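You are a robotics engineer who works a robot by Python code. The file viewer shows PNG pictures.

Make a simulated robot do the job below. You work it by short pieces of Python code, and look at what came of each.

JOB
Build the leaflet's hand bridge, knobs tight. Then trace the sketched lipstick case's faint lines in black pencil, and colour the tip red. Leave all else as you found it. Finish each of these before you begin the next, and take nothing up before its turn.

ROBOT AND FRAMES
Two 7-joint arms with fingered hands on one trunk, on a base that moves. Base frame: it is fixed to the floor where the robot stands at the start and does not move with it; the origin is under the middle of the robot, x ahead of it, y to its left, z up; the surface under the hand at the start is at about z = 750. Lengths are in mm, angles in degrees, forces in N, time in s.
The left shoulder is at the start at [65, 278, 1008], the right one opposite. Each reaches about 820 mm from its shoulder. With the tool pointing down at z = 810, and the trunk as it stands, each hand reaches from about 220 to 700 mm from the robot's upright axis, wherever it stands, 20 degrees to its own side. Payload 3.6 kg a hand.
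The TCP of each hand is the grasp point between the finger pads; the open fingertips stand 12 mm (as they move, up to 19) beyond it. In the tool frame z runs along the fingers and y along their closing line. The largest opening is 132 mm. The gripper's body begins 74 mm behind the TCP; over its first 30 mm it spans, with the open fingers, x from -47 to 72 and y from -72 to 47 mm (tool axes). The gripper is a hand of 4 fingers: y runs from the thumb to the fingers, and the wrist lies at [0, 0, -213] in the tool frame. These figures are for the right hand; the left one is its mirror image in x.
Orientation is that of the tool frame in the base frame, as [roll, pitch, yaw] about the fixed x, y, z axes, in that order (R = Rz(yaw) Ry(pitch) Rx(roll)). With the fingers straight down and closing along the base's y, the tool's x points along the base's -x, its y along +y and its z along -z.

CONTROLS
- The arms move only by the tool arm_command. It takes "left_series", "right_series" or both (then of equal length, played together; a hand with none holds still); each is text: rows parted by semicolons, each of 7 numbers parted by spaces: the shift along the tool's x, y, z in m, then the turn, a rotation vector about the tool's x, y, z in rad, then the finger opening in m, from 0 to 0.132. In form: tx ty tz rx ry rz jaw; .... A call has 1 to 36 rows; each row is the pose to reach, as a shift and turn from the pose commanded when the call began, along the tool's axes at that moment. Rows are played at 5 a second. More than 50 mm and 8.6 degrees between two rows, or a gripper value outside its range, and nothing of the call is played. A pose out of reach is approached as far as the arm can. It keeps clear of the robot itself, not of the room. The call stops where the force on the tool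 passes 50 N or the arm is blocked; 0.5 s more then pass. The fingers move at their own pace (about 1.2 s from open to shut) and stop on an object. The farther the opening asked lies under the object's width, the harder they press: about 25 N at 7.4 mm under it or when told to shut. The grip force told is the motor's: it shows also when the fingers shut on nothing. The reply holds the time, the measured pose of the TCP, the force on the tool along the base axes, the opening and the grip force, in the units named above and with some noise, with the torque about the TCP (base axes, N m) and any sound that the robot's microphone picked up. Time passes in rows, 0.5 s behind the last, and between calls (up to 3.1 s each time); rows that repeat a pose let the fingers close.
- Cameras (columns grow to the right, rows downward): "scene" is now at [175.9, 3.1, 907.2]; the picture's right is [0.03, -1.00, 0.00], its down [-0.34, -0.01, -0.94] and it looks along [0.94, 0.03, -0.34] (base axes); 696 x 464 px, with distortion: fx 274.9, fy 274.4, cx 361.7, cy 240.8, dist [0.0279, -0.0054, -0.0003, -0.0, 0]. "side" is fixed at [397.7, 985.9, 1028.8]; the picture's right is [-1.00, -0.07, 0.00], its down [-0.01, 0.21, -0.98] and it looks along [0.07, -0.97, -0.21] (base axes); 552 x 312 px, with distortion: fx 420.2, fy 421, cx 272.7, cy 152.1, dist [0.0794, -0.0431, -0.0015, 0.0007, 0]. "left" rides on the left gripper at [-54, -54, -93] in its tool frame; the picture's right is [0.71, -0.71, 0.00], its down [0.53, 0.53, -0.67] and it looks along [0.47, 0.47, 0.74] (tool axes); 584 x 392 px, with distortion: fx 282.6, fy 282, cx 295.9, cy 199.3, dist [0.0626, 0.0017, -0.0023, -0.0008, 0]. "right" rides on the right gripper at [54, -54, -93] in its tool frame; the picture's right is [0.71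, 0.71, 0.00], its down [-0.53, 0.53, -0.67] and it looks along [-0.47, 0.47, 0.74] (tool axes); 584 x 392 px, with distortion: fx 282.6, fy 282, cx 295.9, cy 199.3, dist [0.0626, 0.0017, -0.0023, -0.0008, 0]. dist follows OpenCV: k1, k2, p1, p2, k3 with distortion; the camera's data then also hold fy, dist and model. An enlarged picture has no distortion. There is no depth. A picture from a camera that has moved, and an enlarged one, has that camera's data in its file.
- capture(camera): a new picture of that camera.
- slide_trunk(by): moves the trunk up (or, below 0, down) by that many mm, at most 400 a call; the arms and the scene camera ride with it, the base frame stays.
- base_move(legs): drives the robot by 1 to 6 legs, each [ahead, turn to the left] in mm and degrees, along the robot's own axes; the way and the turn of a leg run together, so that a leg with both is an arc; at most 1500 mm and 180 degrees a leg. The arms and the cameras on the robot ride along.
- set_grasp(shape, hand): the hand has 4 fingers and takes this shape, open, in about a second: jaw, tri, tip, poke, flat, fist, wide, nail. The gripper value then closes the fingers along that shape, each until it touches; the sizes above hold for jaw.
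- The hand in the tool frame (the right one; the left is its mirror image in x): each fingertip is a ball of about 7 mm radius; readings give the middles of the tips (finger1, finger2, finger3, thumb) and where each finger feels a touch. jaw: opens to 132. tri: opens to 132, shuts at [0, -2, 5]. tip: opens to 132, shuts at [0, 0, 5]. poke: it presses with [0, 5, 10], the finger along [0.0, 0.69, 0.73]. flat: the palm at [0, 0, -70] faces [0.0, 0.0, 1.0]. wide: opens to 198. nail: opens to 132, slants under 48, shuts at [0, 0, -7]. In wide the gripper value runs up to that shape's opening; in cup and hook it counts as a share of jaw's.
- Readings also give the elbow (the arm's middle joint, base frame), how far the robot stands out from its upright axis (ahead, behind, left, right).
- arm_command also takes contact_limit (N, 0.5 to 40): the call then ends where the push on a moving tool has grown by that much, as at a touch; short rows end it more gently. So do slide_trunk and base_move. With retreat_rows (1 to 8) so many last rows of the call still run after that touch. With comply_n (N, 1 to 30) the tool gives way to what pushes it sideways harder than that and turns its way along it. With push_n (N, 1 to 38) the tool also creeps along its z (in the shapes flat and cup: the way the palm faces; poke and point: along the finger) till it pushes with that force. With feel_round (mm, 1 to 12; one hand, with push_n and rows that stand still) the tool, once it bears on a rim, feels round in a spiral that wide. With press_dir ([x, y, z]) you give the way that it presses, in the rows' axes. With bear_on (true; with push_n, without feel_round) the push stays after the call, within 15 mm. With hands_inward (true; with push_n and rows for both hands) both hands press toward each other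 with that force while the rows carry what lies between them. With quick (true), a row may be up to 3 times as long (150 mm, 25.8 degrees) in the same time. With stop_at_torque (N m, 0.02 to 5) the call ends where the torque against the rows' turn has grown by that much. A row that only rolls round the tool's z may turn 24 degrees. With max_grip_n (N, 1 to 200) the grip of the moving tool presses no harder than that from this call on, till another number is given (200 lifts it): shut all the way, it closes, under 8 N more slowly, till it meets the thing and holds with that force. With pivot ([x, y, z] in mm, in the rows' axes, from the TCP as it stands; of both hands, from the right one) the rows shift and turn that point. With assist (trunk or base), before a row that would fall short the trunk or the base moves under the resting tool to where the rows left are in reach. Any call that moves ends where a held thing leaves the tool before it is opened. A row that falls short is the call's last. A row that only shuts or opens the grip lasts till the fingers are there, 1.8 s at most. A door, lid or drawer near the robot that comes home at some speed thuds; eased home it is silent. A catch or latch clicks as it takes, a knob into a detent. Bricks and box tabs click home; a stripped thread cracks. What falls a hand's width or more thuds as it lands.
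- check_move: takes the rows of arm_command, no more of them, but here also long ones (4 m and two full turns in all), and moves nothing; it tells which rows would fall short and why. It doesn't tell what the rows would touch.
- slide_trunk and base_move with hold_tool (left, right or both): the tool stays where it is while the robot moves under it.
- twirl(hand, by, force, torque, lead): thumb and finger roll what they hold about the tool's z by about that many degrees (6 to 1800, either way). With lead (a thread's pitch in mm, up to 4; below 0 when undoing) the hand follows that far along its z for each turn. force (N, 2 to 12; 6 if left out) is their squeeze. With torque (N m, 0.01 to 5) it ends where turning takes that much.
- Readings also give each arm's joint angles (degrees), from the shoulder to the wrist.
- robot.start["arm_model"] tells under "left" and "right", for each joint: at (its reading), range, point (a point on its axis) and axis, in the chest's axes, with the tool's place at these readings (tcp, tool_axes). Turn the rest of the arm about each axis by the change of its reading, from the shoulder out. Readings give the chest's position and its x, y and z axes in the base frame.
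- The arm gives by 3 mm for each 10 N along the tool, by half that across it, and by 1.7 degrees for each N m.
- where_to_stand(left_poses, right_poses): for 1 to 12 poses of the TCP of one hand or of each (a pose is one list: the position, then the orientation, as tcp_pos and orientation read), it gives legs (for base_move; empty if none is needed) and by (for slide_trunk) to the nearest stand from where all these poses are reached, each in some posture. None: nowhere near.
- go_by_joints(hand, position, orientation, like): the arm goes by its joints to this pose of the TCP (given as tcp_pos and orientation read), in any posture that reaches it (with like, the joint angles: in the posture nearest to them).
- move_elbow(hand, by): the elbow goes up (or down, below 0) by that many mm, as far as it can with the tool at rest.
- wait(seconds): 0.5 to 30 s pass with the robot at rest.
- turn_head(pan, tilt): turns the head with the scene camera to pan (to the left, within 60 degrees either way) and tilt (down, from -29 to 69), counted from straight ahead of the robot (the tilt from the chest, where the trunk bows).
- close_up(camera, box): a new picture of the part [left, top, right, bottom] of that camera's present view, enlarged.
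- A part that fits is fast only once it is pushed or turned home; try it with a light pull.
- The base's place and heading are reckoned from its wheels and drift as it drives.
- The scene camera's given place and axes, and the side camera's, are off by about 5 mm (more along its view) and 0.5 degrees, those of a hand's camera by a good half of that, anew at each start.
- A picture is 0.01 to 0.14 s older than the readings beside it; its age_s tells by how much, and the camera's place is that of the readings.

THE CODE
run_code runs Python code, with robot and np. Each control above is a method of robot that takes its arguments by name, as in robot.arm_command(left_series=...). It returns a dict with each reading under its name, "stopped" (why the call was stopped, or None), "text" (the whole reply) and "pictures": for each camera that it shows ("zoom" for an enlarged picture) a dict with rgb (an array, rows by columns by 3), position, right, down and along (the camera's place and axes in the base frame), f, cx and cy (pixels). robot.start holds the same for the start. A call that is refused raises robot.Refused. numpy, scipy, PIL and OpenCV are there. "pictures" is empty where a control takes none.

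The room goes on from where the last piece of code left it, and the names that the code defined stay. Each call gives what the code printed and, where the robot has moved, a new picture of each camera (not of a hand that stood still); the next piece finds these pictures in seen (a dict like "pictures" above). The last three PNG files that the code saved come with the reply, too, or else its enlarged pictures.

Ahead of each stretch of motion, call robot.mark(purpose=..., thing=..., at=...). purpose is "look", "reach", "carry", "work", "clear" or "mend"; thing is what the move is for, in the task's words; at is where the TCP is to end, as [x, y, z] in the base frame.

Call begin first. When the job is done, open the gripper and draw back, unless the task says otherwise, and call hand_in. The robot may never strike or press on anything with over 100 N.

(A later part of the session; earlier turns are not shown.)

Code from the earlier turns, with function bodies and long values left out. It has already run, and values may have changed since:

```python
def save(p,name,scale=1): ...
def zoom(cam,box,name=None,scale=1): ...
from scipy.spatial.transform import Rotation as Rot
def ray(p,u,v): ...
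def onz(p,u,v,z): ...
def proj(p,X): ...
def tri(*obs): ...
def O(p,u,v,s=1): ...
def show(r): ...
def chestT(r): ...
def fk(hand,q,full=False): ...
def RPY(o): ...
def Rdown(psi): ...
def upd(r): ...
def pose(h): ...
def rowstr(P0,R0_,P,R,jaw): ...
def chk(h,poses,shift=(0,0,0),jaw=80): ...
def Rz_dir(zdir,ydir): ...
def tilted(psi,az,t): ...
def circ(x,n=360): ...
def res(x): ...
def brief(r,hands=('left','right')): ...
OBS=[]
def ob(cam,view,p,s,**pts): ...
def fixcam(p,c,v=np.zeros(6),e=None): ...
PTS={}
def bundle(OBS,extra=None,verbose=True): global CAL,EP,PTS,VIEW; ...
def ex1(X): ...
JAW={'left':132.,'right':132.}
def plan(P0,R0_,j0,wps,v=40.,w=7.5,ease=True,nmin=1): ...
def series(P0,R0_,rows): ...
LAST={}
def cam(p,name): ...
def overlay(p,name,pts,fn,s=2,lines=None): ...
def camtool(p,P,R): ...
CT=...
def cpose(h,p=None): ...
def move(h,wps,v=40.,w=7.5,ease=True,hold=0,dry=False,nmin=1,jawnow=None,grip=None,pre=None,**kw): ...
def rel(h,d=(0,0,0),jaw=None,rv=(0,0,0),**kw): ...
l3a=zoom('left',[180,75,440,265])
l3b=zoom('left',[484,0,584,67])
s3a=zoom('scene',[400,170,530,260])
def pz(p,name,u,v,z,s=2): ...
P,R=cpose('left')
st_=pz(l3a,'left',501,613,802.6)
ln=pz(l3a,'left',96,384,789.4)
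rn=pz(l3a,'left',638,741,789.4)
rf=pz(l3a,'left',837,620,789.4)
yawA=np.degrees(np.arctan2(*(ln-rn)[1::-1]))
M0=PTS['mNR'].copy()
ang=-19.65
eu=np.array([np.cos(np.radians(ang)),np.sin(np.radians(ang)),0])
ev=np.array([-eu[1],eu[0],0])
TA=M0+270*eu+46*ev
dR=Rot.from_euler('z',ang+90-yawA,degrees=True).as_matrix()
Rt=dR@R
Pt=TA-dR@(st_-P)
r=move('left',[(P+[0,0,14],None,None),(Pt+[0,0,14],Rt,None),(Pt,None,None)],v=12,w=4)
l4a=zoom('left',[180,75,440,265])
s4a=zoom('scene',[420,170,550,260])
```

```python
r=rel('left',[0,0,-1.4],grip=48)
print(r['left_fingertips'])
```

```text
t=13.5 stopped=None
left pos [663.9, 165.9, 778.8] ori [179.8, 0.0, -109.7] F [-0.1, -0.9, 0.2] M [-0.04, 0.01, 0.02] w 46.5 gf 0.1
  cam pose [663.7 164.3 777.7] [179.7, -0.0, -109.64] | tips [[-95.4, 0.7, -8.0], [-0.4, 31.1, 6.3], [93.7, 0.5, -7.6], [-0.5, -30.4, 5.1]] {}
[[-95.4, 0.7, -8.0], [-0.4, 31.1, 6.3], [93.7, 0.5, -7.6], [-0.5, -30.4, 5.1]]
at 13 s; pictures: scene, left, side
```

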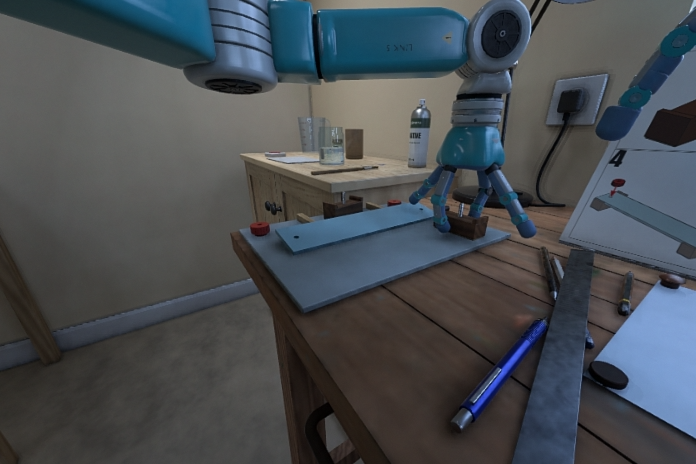

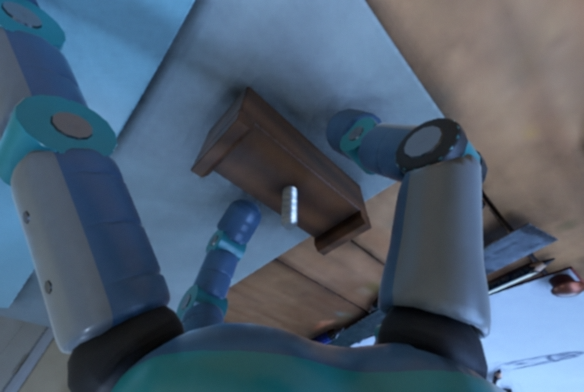

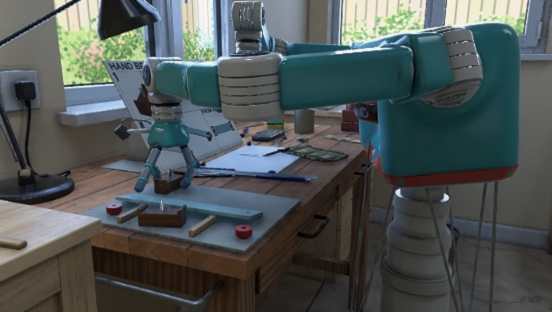

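```python
L5=seen['left']; l5a=zoom('left',[180,75,440,265])
P,R=cpose('left')
robot.mark(purpose='reach',thing='second foot of the hand bridge',at=[620,350,779])
wp=[([P[0]-2,P[1]+2,832],None,54),([622,335,845],Rdown(181),54),([620,349.7,836],Rdown(177.7),54)]
r=move('left',wp)
L6=cam(robot.capture(camera='left')['pictures']['left'],'left')
l6a=zoom('left',[150,0,450,200]); overlay(l6a,'left',{k:PTS[k] for k in PTS if k[0] in 'Bbmhk'},'a.png')
s6a=zoom('scene',[420,180,520,247]); overlay(s6a,'scene',{'T':TA+[0,0,44.6],'mFR':PTS['mFR'],'hF':PTS['hF']},'b.png')
d6a=zoom('side',[110,160,202,212]); overlay(d6a,'side',{'T':TA+[0,0,44.6],'mFR':PTS['mFR'],'hF':PTS['hF']},'c.png')
```

```text
t=16.5 stopped=None
left pos [619.4, 351.0, 837.7] ori [180.0, 0.5, 177.8] F [-0.1, -0.4, 0.9] M [-0.03, -0.02, -0.02] w 52.7 gf 0.1
  cam pose [619.4 348.7 835.6] [179.83, 0.44, 177.76] | tips [[-95.4, 0.7, -8.0], [0.7, 33.9, 6.5], [96.1, 0.2, -9.5], [0.4, -33.8, 4.5]] {}
at 17 s; pictures: scene, left, side, a.png, b.png, c.png
```

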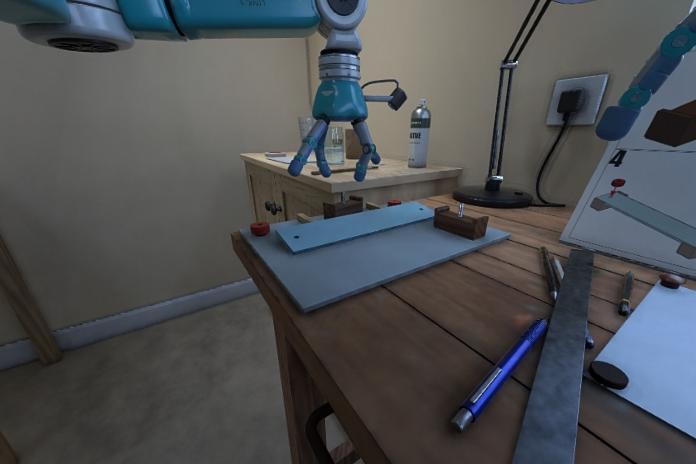

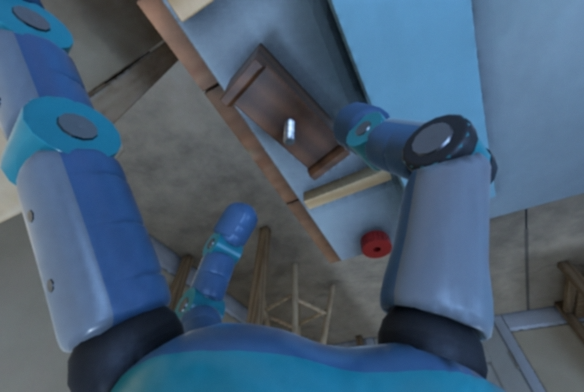

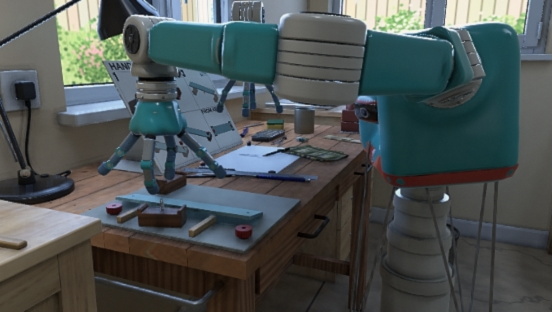

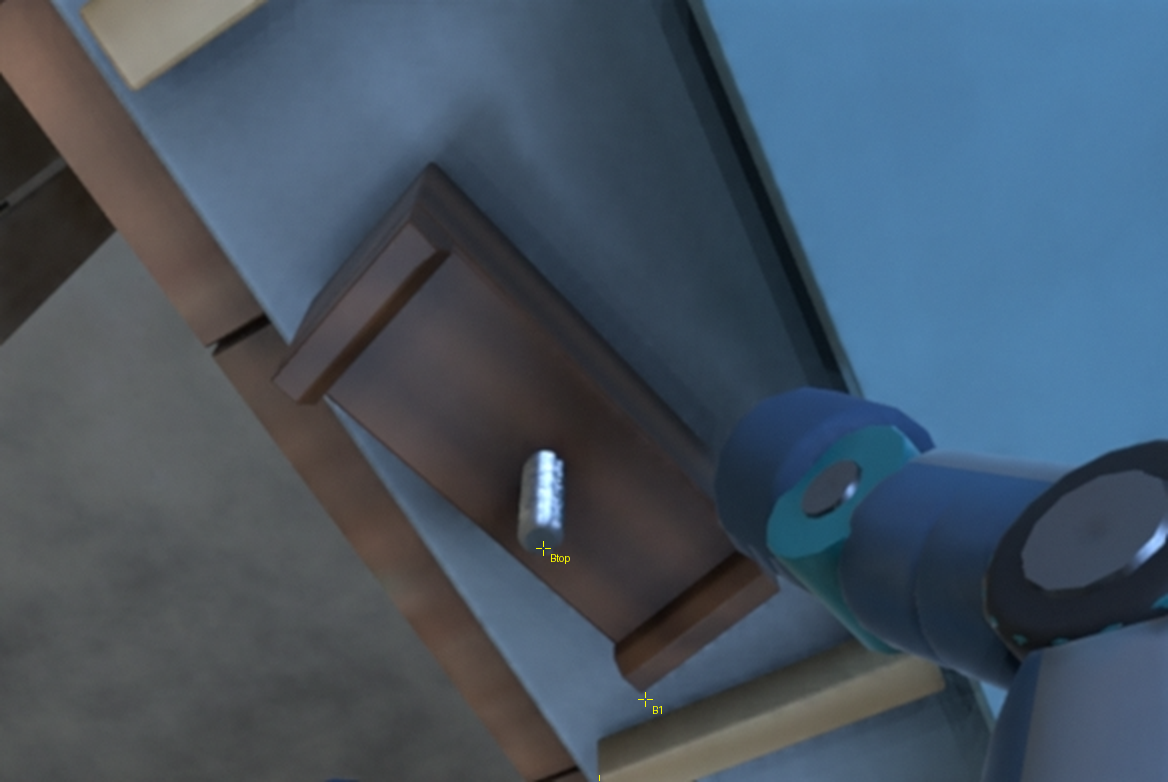

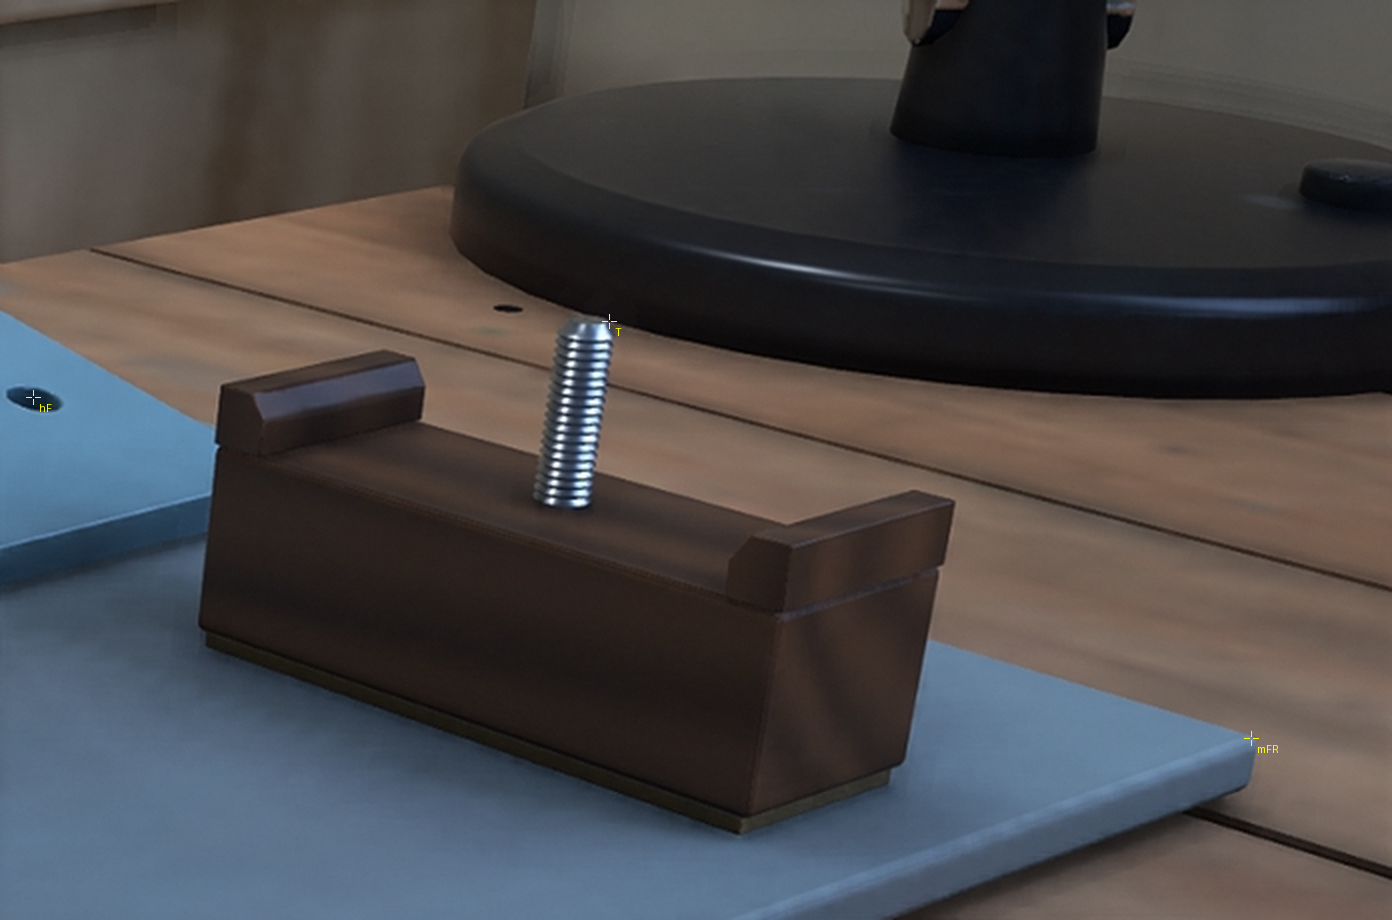

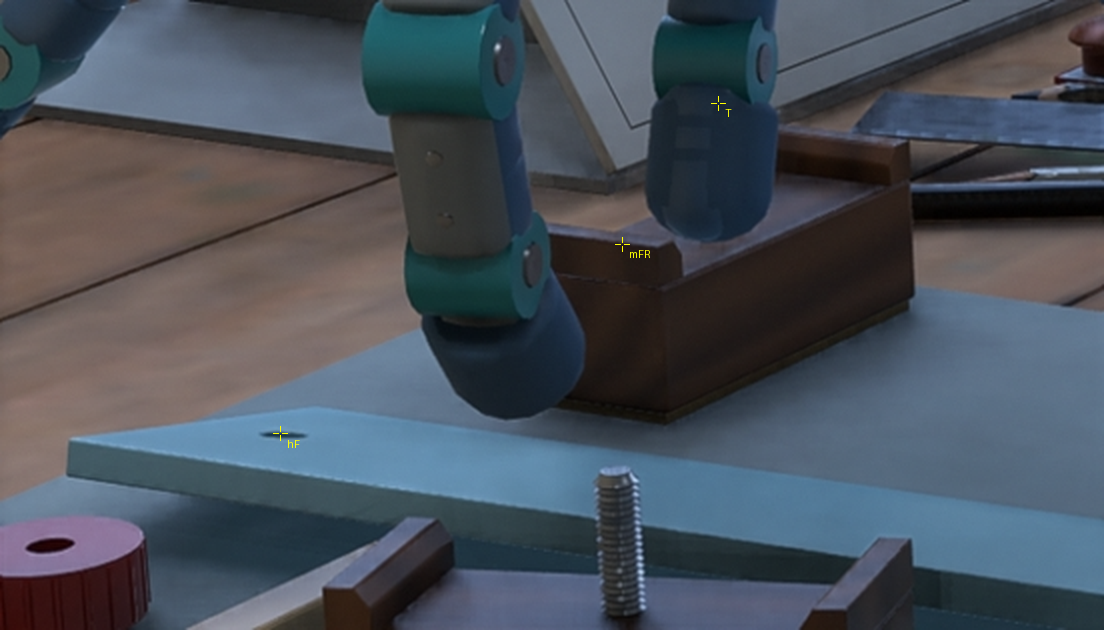

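```python
ob('left','L6',l6a,2,Btop=(540,539),B1=(641,692))
b=pz(l6a,'left',540,539,802.6); c1=pz(l6a,'left',641,692,789.4); c2=pz(l6a,'left',272,380,789.4); c3=pz(l6a,'left',779,589,789.4)
yB=np.degrees(np.arctan2(*(c1-c2)[1::-1])); print(b,yB,(c2+c3)/2)
r=move('left',[([b[0],b[1],812],Rdown(yB),41),([b[0],b[1],780],None,40)],v=22,grip=21,max_grip_n=200)
l7a=zoom('left',[180,75,440,265],'a.png',2)
```

```text
[621.3 349.  802.6] 177.4877804792183 [621.2 349.2 789.4]
t=19.1 stopped=None
left pos [620.0, 349.2, 780.8] ori [-179.8, -0.2, 177.5] F [-1.3, -0.7, 0.5] M [-0.02, -0.01, 0.01] w 25.3 gf 15.1
  cam pose [619.8 348.7 779.5] [-179.82, -0.19, 177.38] | tips [[-85.7, -0.3, -1.5], [-0.2, 18.0, 5.3], [87.9, -0.5, -2.3], [-0.1, -16.8, 5.5]] {'left_touch': [None, [0.4, 14.1, 5.1], None, [-0.5, -13.4, 3.9]]}
at 19 s; pictures: scene, left, side, a.png
```

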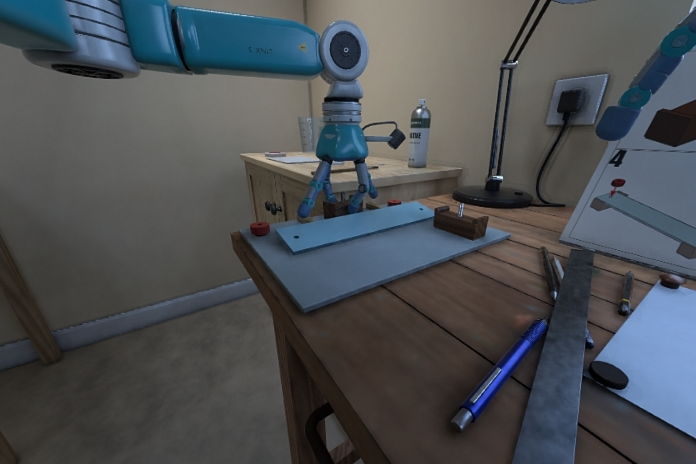

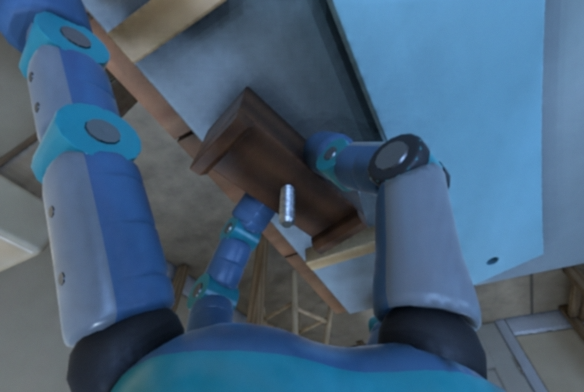

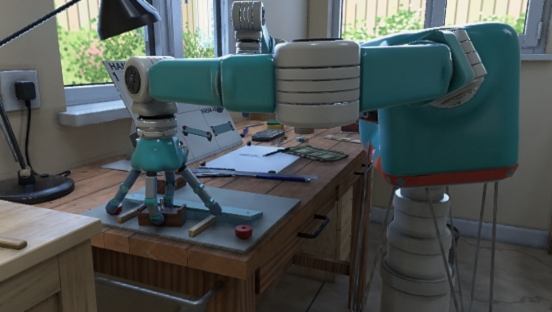

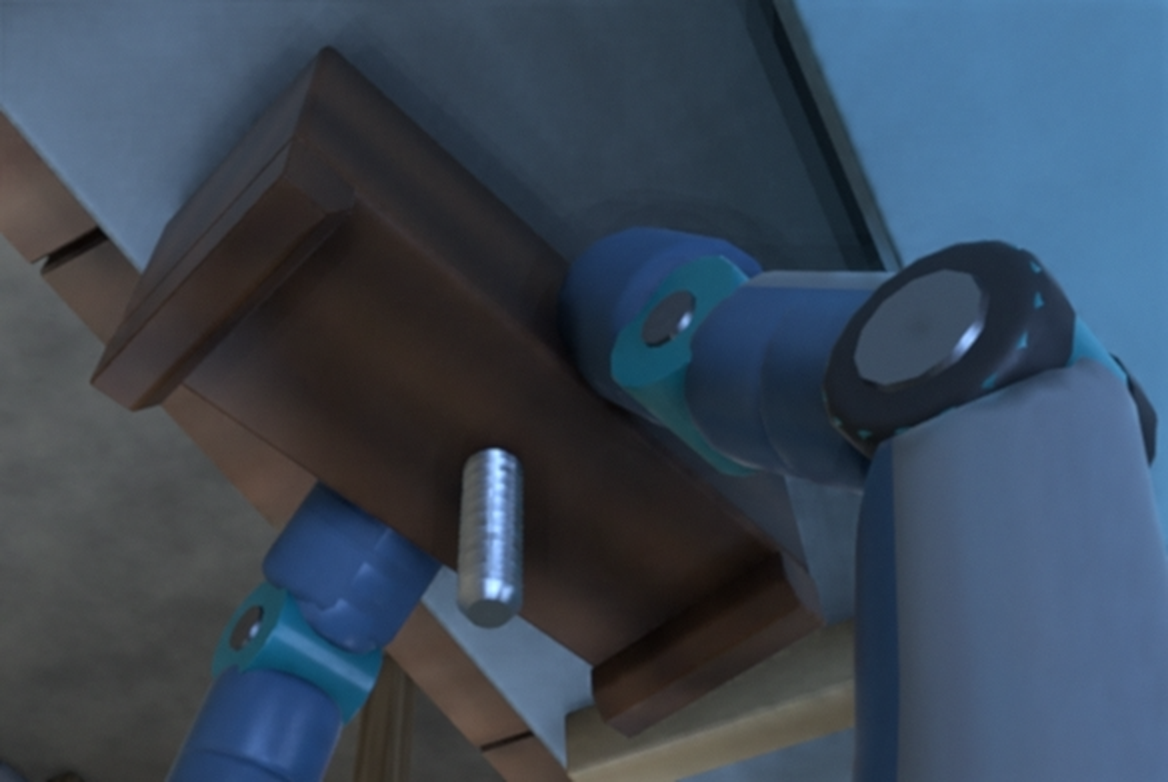

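```python
ob('scene','S6',s6a,2,A2top=(586,320),hF=(34,399),mFR=(1252,740),A2_Ln=(220,385),A2_Lf=(384,350),A2_Rn=(790,546),A2_Rf=(954,499),A2_bRn=(741,834),A2_bLn=(206,645))
ob('side','D',d6a,2,A2_bLn=(667,423),A2_bRn=(910,309),A2_Rn=(908,142))
ob('left','L5',l5a,2,A2top=(501,613),A2_Ln=(96,384),A2_Rn=(638,741),A2_Rf=(837,620))
save(l5a,'a.png',2)
def ex2(X): return ex1(X)+[(X['A2top'][2]-X['Atop'][2])/.2]
X=bundle(OBS,ex2)
for k in X:
    if k[:2]=='A2' or k[0] in 'hkm': print(k,X[k])
Lh=np.linalg.norm(X['hN']-X['hF']); yA=np.degrees(np.arctan2(*(X['A2_Ln']-X['A2_Rn'])[1::-1])); print(Lh,yA)
```

```text
cost 32.5 epoch [0.4, -1.82, -0.03]
scene [1.57, 6.08, -0.54, 0.16, 0.19, -0.35]
side [0.54, 0.62, -2.32, -0.4, 0.19, -0.08]
left [3.11, 1.87, -2.24, -0.0, 0.06, -0.11]
right [3.16, 0.43, 6.65, 0.16, -0.06, -0.37]
{'D': [-0.0, 0.0, -0.0, 0.0, 0.0, -0.0], 'L0': [0.05, -0.2, -0.06, -0.03, -0.01, 0.0], 'L1': [0.28, 0.31, -0.05, 0.03, -0.03, -0.03], 'L2': [-0.05, -0.68, -0.15, -0.02, -0.0, 0.03], 'L5': [0.07, 0.19, 0.2, -0.0, 0.0, 0.0], 'L6': [-0.26, 0.07, 0.17, 0.01, 0.02, 0.01], 'R0': [-0.05, 0.22, 0.06, -0.02, 0.0, 0.02], 'R1': [0.02, -0.08, -0.1, -0.0, -0.0, -0.01], 'S0': [0.02, -0.1, 0.03, -0.0, 0.01, -0.0], 'S1': [-0.08, 0.13, -0.14, -0.01, -0.01, -0.02], 'S2': [-0.05, -0.14, 0.08, -0.0, -0.01, 0.01], 'S6': [0.05, 0.05, -0.02, 0.01, -0.0, 0.0]}
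big [('A_Lf', 'R1', [-2.5, 0.2]), ('pFR', 'D', [1.4, 1.8]), ('A_Lf', 'D', [-4.5, 1.4])]
A2_Ln [662.8 202.7 789.2]
A2_Rf [665.8 125.9 789.2]
A2_Rn [638.8 134.8 789.4]
A2_bLn [662.9 201.1 758.7]
A2_bRn [640.1 135.  758.5]
A2top [664.5 164.  802.4]
hF [710.  245.  770.3]
hN [484.1 316.8 770.4]
kF [720.6 305.2 773.6]
kN [481.  389.4 773.6]
mFL [785.7 324.2 757.8]
mFR [704.   98.5 757.8]
mNL [474.  433.9 758. ]
mNR [393.8 209.2 758. ]
236.95616830755156 70.48415320396084
at 19 s; pictures: a.png
```

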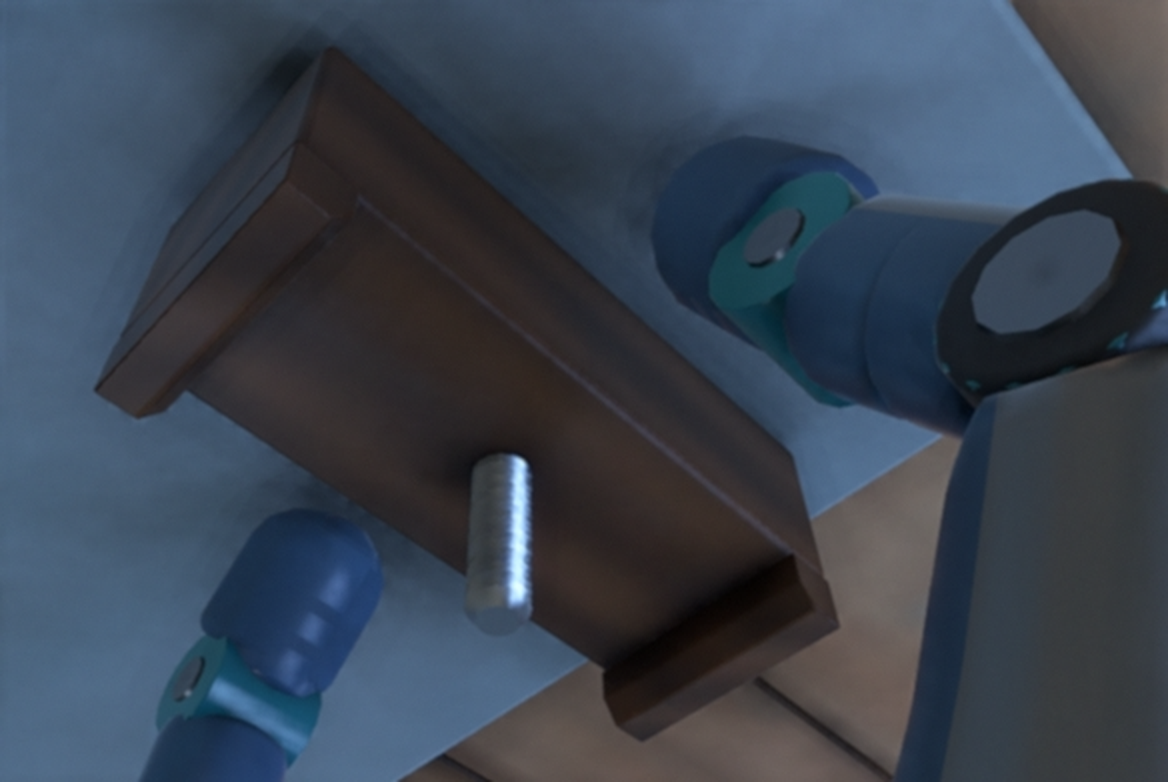

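```python
OBS[:]=[o for o in OBS if o[2]!='L5']
ob('left','L5',l5a,2,A2top=(498,620),A2_Ln=(95,390),A2_Rn=(640,741),A2_Rf=(839,626))
X=bundle(OBS,ex2,False)
Lh=np.linalg.norm(X['hN']-X['hF']); yA=np.degrees(np.arctan2(*(X['A2_Ln']-X['A2_Rn'])[1::-1])); print(Lh,yA,X['A2top'])
P,R=cpose('left')
st_=pz(l7a,'left',491,612,802.5); ln=pz(l7a,'left',90,381,789.3); rn=pz(l7a,'left',627,737,789.3)
yB=np.degrees(np.arctan2(*(ln-rn)[1::-1]))%360; print(R.T@(st_-P),yB)
bd=np.array([np.cos(np.radians(yA-90)),np.sin(np.radians(yA-90)),0]); TB=X['A2top']-Lh*bd
dR=Rot.from_euler('z',(yA-yB+90)%180-90,degrees=True).as_matrix(); Rt=dR@R; Pt=TB-dR@(st_-P); zB=P[2]; Pt[2]=zB
print(TB,Pt,Rot.from_matrix(Rt).as_euler('xyz',degrees=True))
robot.mark(purpose='carry',thing='second foot of the hand bridge',at=Pt.round().tolist())
wp=[(P+[0,0,48],None,None),(Pt+[0,0,48],Rt,None),(Pt+[0,0,5],None,None)]
r=move('left',wp,v=35)
s8a=zoom('scene',[262,205,392,292]); overlay(s8a,'scene',{'T':TB+[0,0,5],'hN':PTS['hN'],'kN':PTS['kN']},'b.png')
d8a=zoom('side',[225,170,317,222]); overlay(d8a,'side',{'T':TB+[0,0,5],'mNR':PTS['mNR'],'hN':PTS['hN']},'c.png')
l8a=zoom('left',[180,75,440,265]); overlay(l8a,'left',{'T':TB+[0,0,5],'mNR':PTS['mNR']},'a.png')
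```

```text
236.9697834485879 70.97526240624559 [663.9 164.  802.5]
[  0.6   0.9 -23. ] 356.9489736975389
[439.9 241.3 802.5] [441.  241.5 779.5] [-179.8   -0.2 -108.6]
t=20.6 stopped=stopped in row 6 (left hand): the held thing left the tool; the commanded pose is now the measured one
left pos [592.9, 330.7, 830.3] ori [-179.9, -0.1, -170.9] F [0.5, -0.5, 0.8] M [-0.01, 0.01, -0.05] w 17.1 gf 0.0
  cam pose [591.8 331.6 829.3] [-179.98, -0.18, -170.87] | tips [[-93.4, 0.6, -7.0], [0.4, 16.9, 5.6], [91.7, 0.9, -5.9], [-0.1, -16.8, 5.5]] {}
at 21 s; pictures: scene, left, side, b.png, c.png, a.png
```

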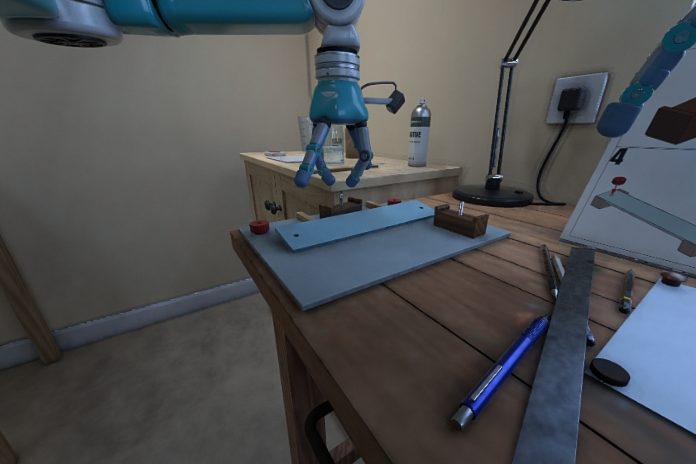

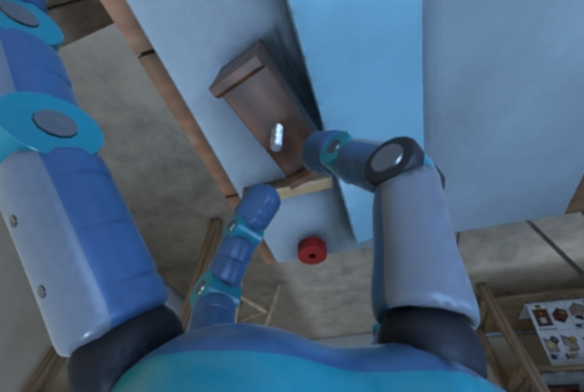

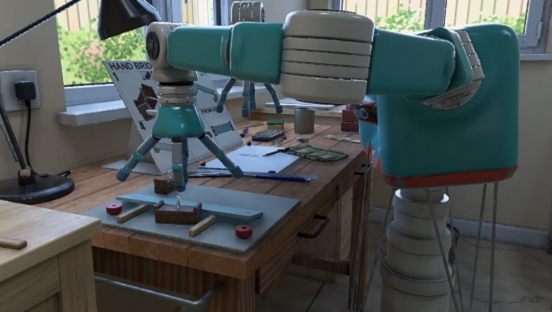

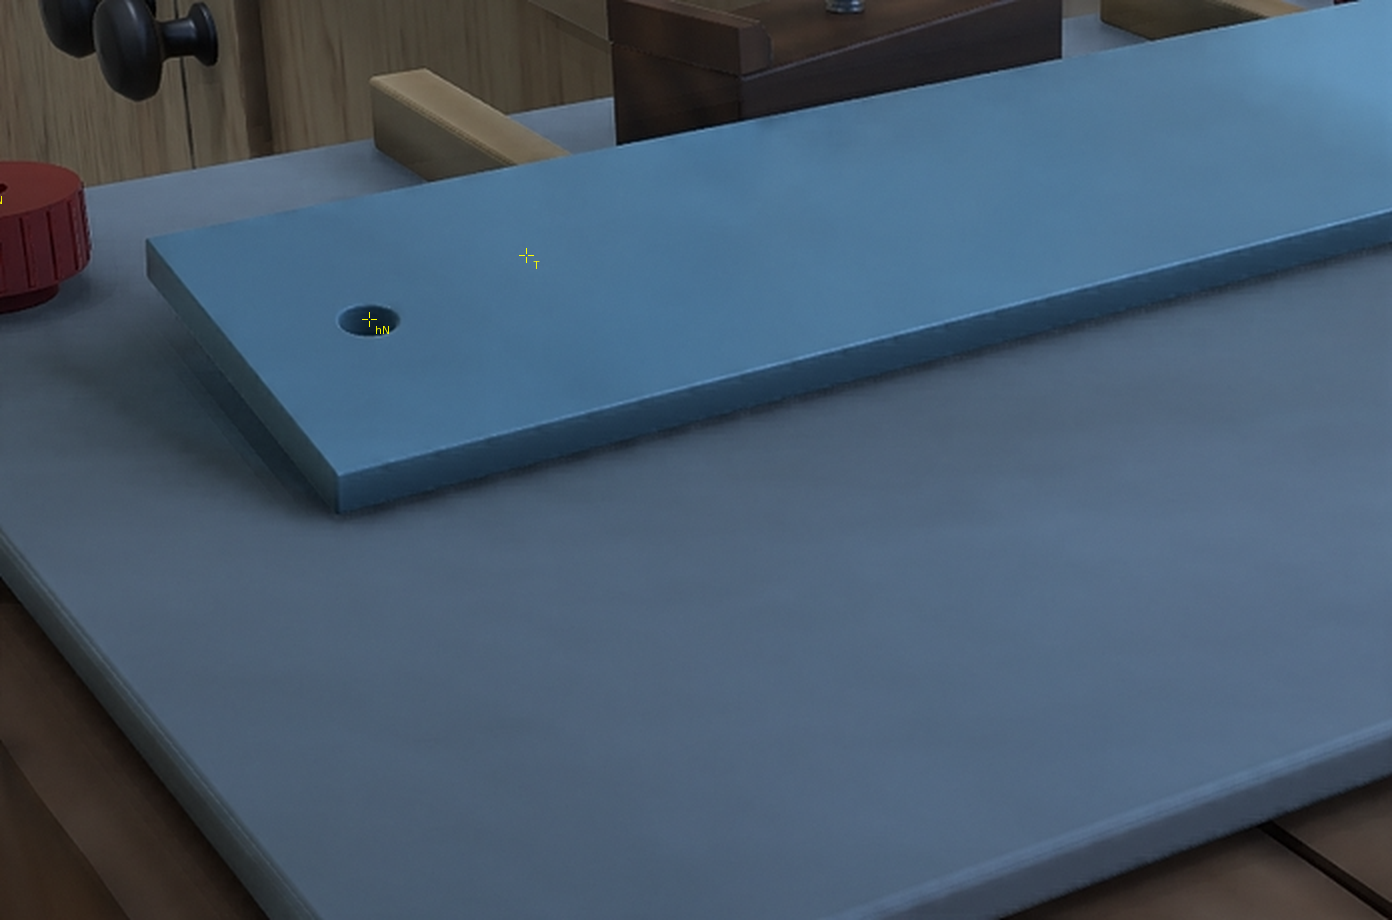

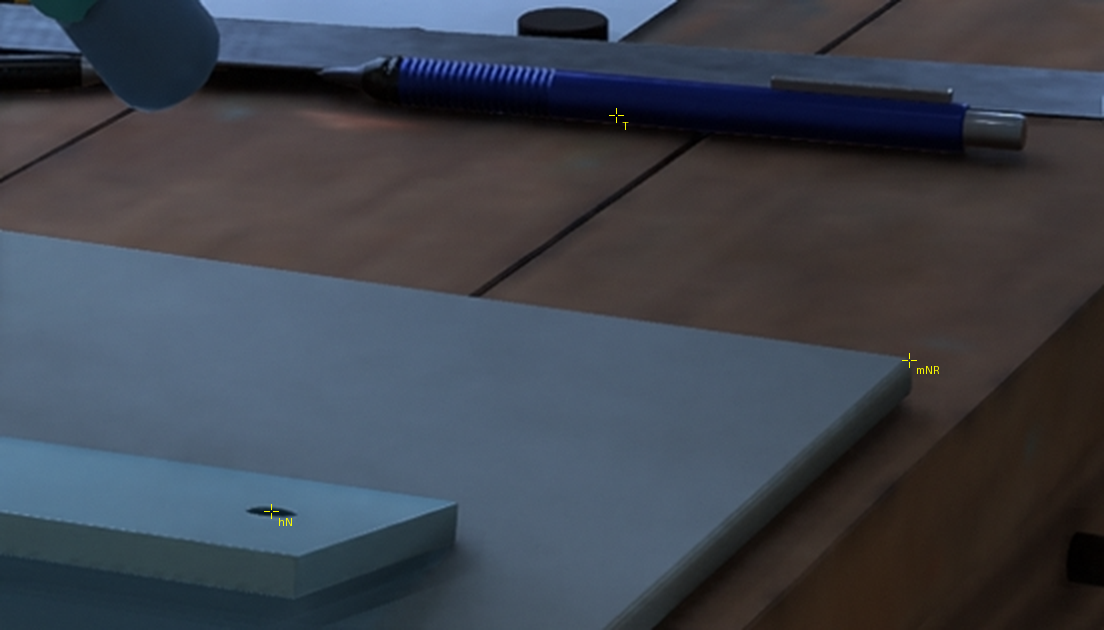

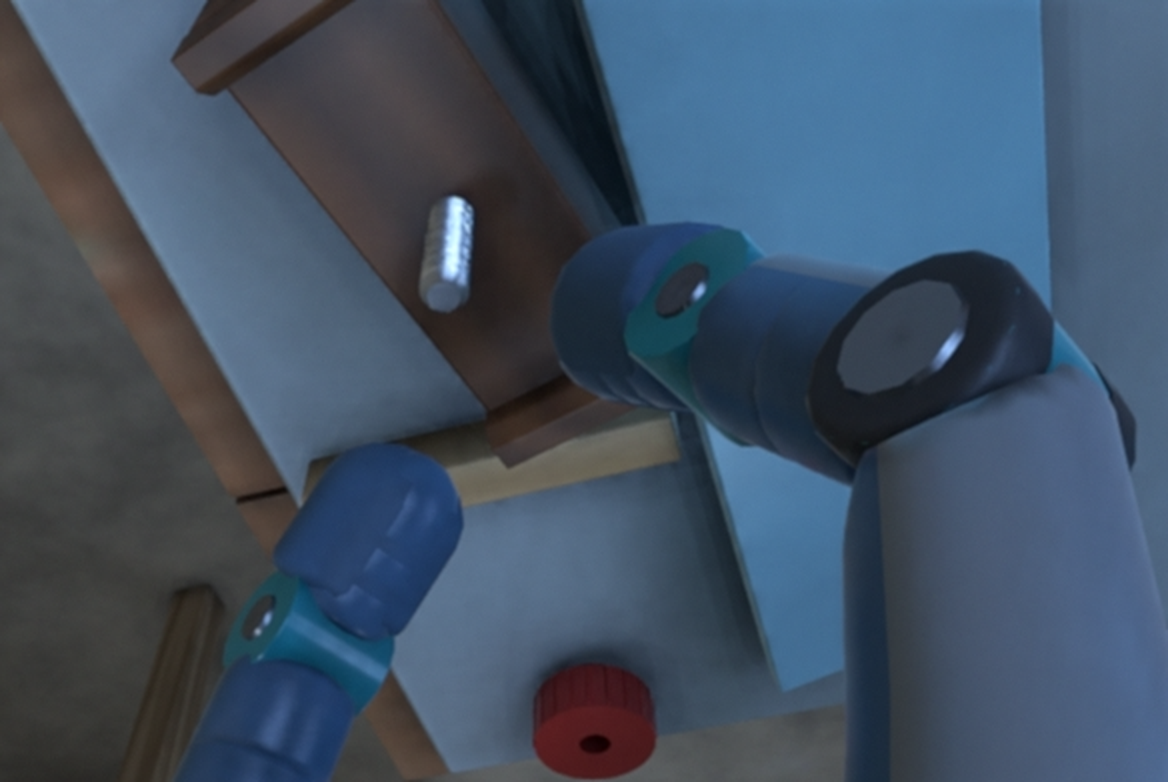

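```python
print(LAST['r']['text'][:700])
l9a=zoom('left',[170,20,420,220]); overlay(l9a,'left',{k:PTS[k] for k in PTS if k[0] in 'bmhkp'},'a.png')
s9a=zoom('scene',[285,180,385,247]); overlay(s9a,'scene',{k:PTS[k] for k in PTS if k[0] in 'bmhkp'},'b.png')
d9a=zoom('side',[125,182,235,245]); overlay(d9a,'side',{k:PTS[k] for k in PTS if k[0] in 'bmhkp'},'c.png')
```

```text
clock: 20.6
left_tcp_pos: [592.9, 330.7, 830.3]
left_orientation: [-179.9, -0.1, -170.9]
left_ft_force: [0.5, -0.5, 0.8]
left_moment: [-0.01, 0.01, -0.05]
left_gripper_width: 17.1
left_gripper_force: 0.0
left_shape: tip
left_fingertips: [[-93.4, 0.6, -7.0], [0.4, 16.9, 5.6], [91.7, 0.9, -5.9], [-0.1, -16.8, 5.5]]
left_joint angles: [76.4, 72.6, -60.0, 101.8, -86.3, 92.9, -34.7]
left_elbow: [369.1, 516.4, 1027.2]
right_tcp_pos: [524.1, -36.9, 903.4]
right_orientation: [-180.0, 0.0, 180.0]
right_ft_force: [0.5, -0.6, -0.4]
right_moment: [0.01, -0.01, -0.01]
right_gripper_width: 131.9
right_gripper_force: 0.0
right_shape: jaw
right_fingertips: [[71.9, 0.4, 5.1], [-0.5, 72.4, 5.1], [-72.4, -0.1,
at 21 s; pictures: a.png, b.png, c.png
```

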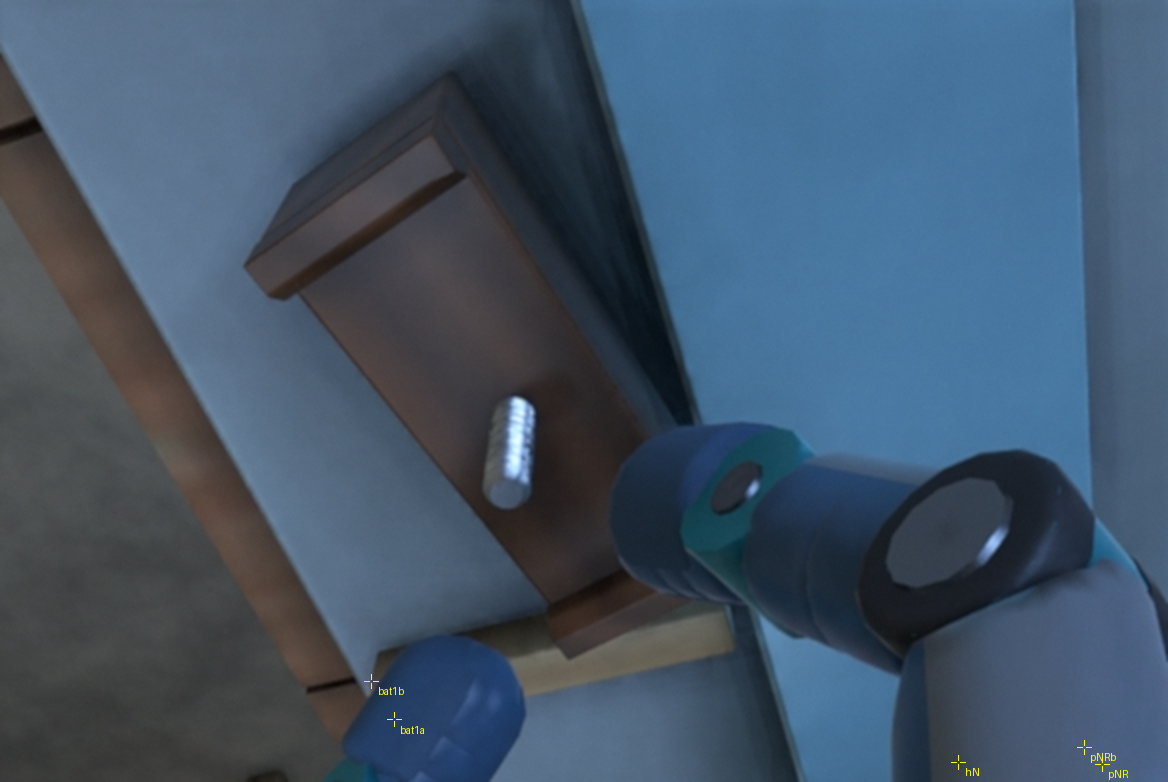

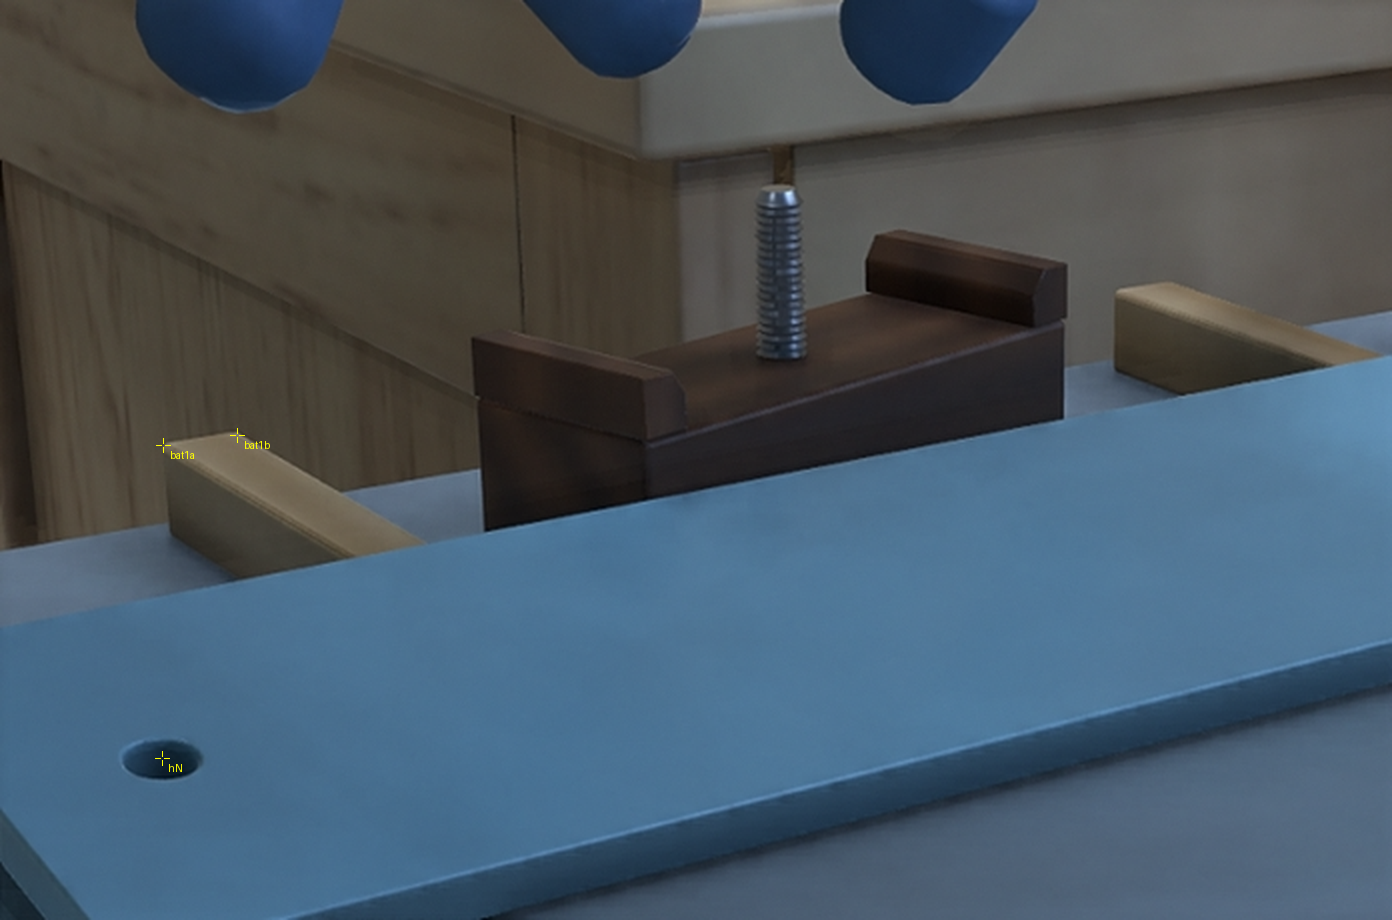

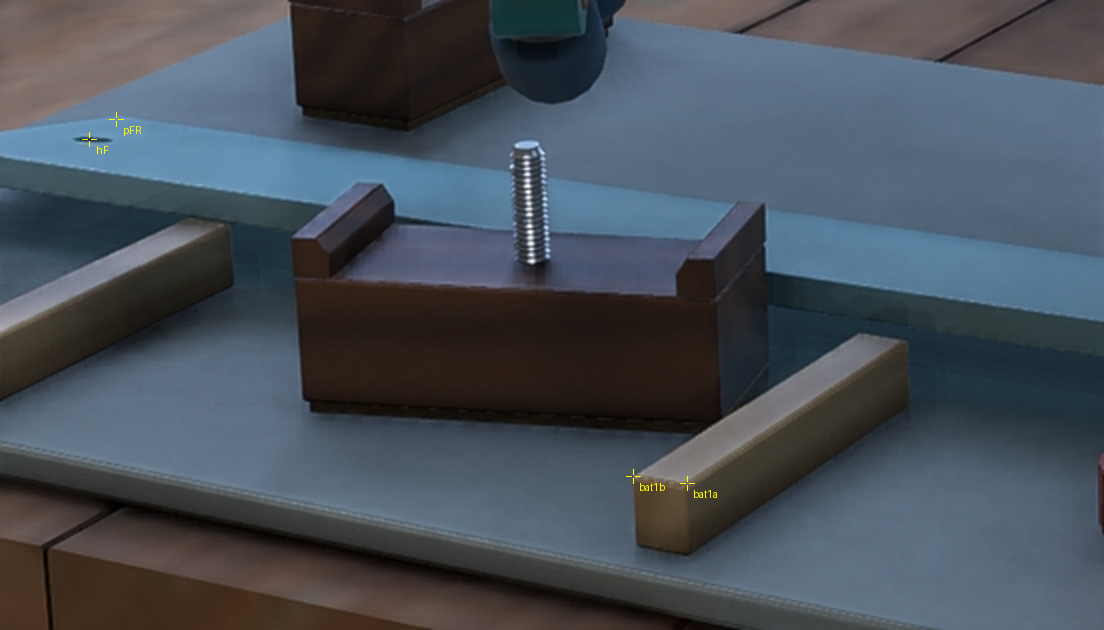

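```python
ob('left','L9',l9a,2,B2top=(507,493),B2_a=(244,265),B2_b=(431,135),B2_c=(569,658))
ob('scene','S9',s9a,2,B2top=(778,188),B2_c=(472,339),B2_d=(643,379),B2_b=(1067,264),B2_a=(897,231),hN=(162,759))
ob('side','D',d9a,2,B2top=(527,144),B2_a=(291,237),B2_b=(355,183),B2_c=(714,261),B2_d=(766,203))
def ex3(X): return ex2(X)+[(X['B2top'][2]-X['Atop'][2])/.2]
X=bundle(OBS,ex3)
for k in X:
    if k[:2]in('A2','B2') or k[0] in 'hp': print(k,X[k])
yB=np.degrees(np.arctan2(*((X['B2_c']+X['B2_d'])-(X['B2_a']+X['B2_b']))[1::-1]))%360
Lh=np.linalg.norm(X['hN']-X['hF']); yA=np.degrees(np.arctan2(*(X['A2_Ln']-X['A2_Rn'])[1::-1])); print(Lh,yA,yB)
pe=(X['pFL']-X['pNL']);pe[2]=0;pe/=np.linalg.norm(pe);pn=np.array([-pe[1],pe[0],0])
ax=np.array([np.cos(np.radians(yB)),np.sin(np.radians(yB)),0])
for d in (0,36,43,50): print(d,(X['B2top']+d*ax-X['pNL'])@pn)
print(pz(d9a,'side',863,335,770.4),pz(d9a,'side',908,342,770.4),pz(d9a,'side',190,218,770.4),pz(d9a,'side',232,225,770.4))
for q in (pz(d9a,'side',908,342,770.4),pz(d9a,'side',232,225,770.4)): print((q-X['pNL'])@pn,(q-X['pNL'])@pe)
```

```text
cost 33.9 epoch [0.27, -1.6, -0.03]
scene [1.51, 5.86, 0.01, 0.16, 0.17, -0.38]
side [0.73, 0.82, -2.44, -0.39, 0.16, -0.09]
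left [2.81, 1.28, -2.25, -0.07, 0.05, -0.1]
right [3.27, 0.9, 6.92, 0.17, -0.07, -0.4]
{'D': [-0.0, 0.0, -0.0, 0.0, 0.0, -0.0], 'L0': [0.03, -0.17, -0.05, -0.02, -0.0, 0.01], 'L1': [0.16, 0.44, -0.03, 0.04, -0.02, -0.04], 'L2': [-0.09, -0.61, -0.03, -0.02, 0.0, 0.04], 'L5': [0.01, 0.23, 0.08, 0.0, 0.0, -0.0], 'L6': [-0.47, 0.34, 0.38, 0.03, 0.03, 0.0], 'L9': [0.42, -0.57, -0.2, -0.03, -0.02, 0.0], 'R0': [-0.02, 0.18, 0.06, -0.02, -0.0, 0.02], 'R1': [0.01, -0.03, -0.08, -0.0, -0.0, -0.0], 'S0': [0.01, -0.09, 0.05, 0.0, 0.0, -0.0], 'S1': [-0.11, 0.11, -0.13, -0.01, -0.0, -0.03], 'S2': [-0.04, -0.17, 0.08, -0.0, -0.01, 0.01], 'S6': [0.03, 0.0, -0.02, 0.0, -0.0, -0.0], 'S9': [0.06, 0.09, -0.04, -0.0, -0.0, 0.03]}
big [('A_Lf', 'R1', [-2.5, 0.2]), ('pFR', 'D', [1.4, 1.8]), ('A_Lf', 'D', [-4.3, 1.2])]
A2_Ln [662.7 203.  789.3]
A2_Rf [665.7 126.2 789.4]
A2_Rn [639.3 135.3 789.3]
A2_bLn [663.2 201.6 758.7]
A2_bRn [640.5 135.5 758.5]
A2top [664.2 164.5 802.5]
B2_a [634.8 347.2 789.4]
B2_b [632.7 319.6 789.5]
B2_c [563.  352.  789.3]
B2_d [560.9 324.4 789.5]
B2top [597.9 335.7 802.6]
hF [710.2 245.5 770.3]
hN [484.3 317.1 770.4]
pFL [734.2 267.  776.4]
pFR [717.7 214.1 763.7]
pNL [476.8 348.7 776.1]
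pNR [459.9 295.2 764. ]
pNRb [460.5 296.9 758.6]
236.99241922678195 70.9353663020139 176.17320532225227
0 24.246505541975804
36 15.668279982262728
43 14.000291678985175
50 12.33230337570762
[542.7 334.9 770.4] [534.6 337.5 770.4] [675.2 287.1 770.4] [666.4 290.2 770.4]
6.780375937408187 58.49920640063252
1.570040605129621 198.46087867608836
at 21 s; pictures: none, as the robot has not moved
```

```python
G=X['B2top']+1.0*np.array([-ax[1],ax[0],0])*-1; G[2]=785; print(G)
robot.mark(purpose='mend',thing='second foot of the hand bridge',at=G.round().tolist())
wp=[(G+[0,0,45],Rdown(yB+90),88),(G+[0,0,25],None,86),(G,None,84)]
move('left',wp,dry=True,v=18)
r=move('left',wp,v=18,grip=0,max_grip_n=16)
l10=zoom('left',[150,60,450,260],'a.png',2)
s10=zoom('scene',[285,180,385,247]); overlay(s10,'scene',{k:PTS[k] for k in PTS if k[0] in 'bmhkp' or k[:2]=='B2'},'b.png')
d10=zoom('side',[125,182,235,245]); overlay(d10,'side',{k:PTS[k] for k in PTS if k[0] in 'bmhkp' or k[:2]=='B2'},'c.png')
```

```text
[597.9 336.7 785. ]
15 rows: every row is in reach
left fingertips at the last pose, as now bent (base frame): [[604.0, 430.0, 792.0], [581.0, 338.0, 780.0], [592.0, 245.0, 791.0], [615.0, 335.0, 780.0]]
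t=25.5 stopped=None
left pos [596.9, 338.0, 786.2] ori [-179.9, -0.2, -93.8] F [-0.9, 0.1, 0.6] M [-0.01, -0.02, 0.0] w 66.4 gf 16.1
  cam pose [597.9 336.8 785.9] [-179.95, -0.26, -93.8] | tips [[-88.9, -0.1, -4.0], [-0.4, 40.3, 5.2], [89.4, 0.3, -3.7], [-0.4, -40.4, 4.4]] {'left_touch': [None, [-0.2, 35.9, 4.8], None, [0.0, -35.8, 4.7]]}
at 25 s; pictures: scene, left, side, a.png, b.png, c.png
```

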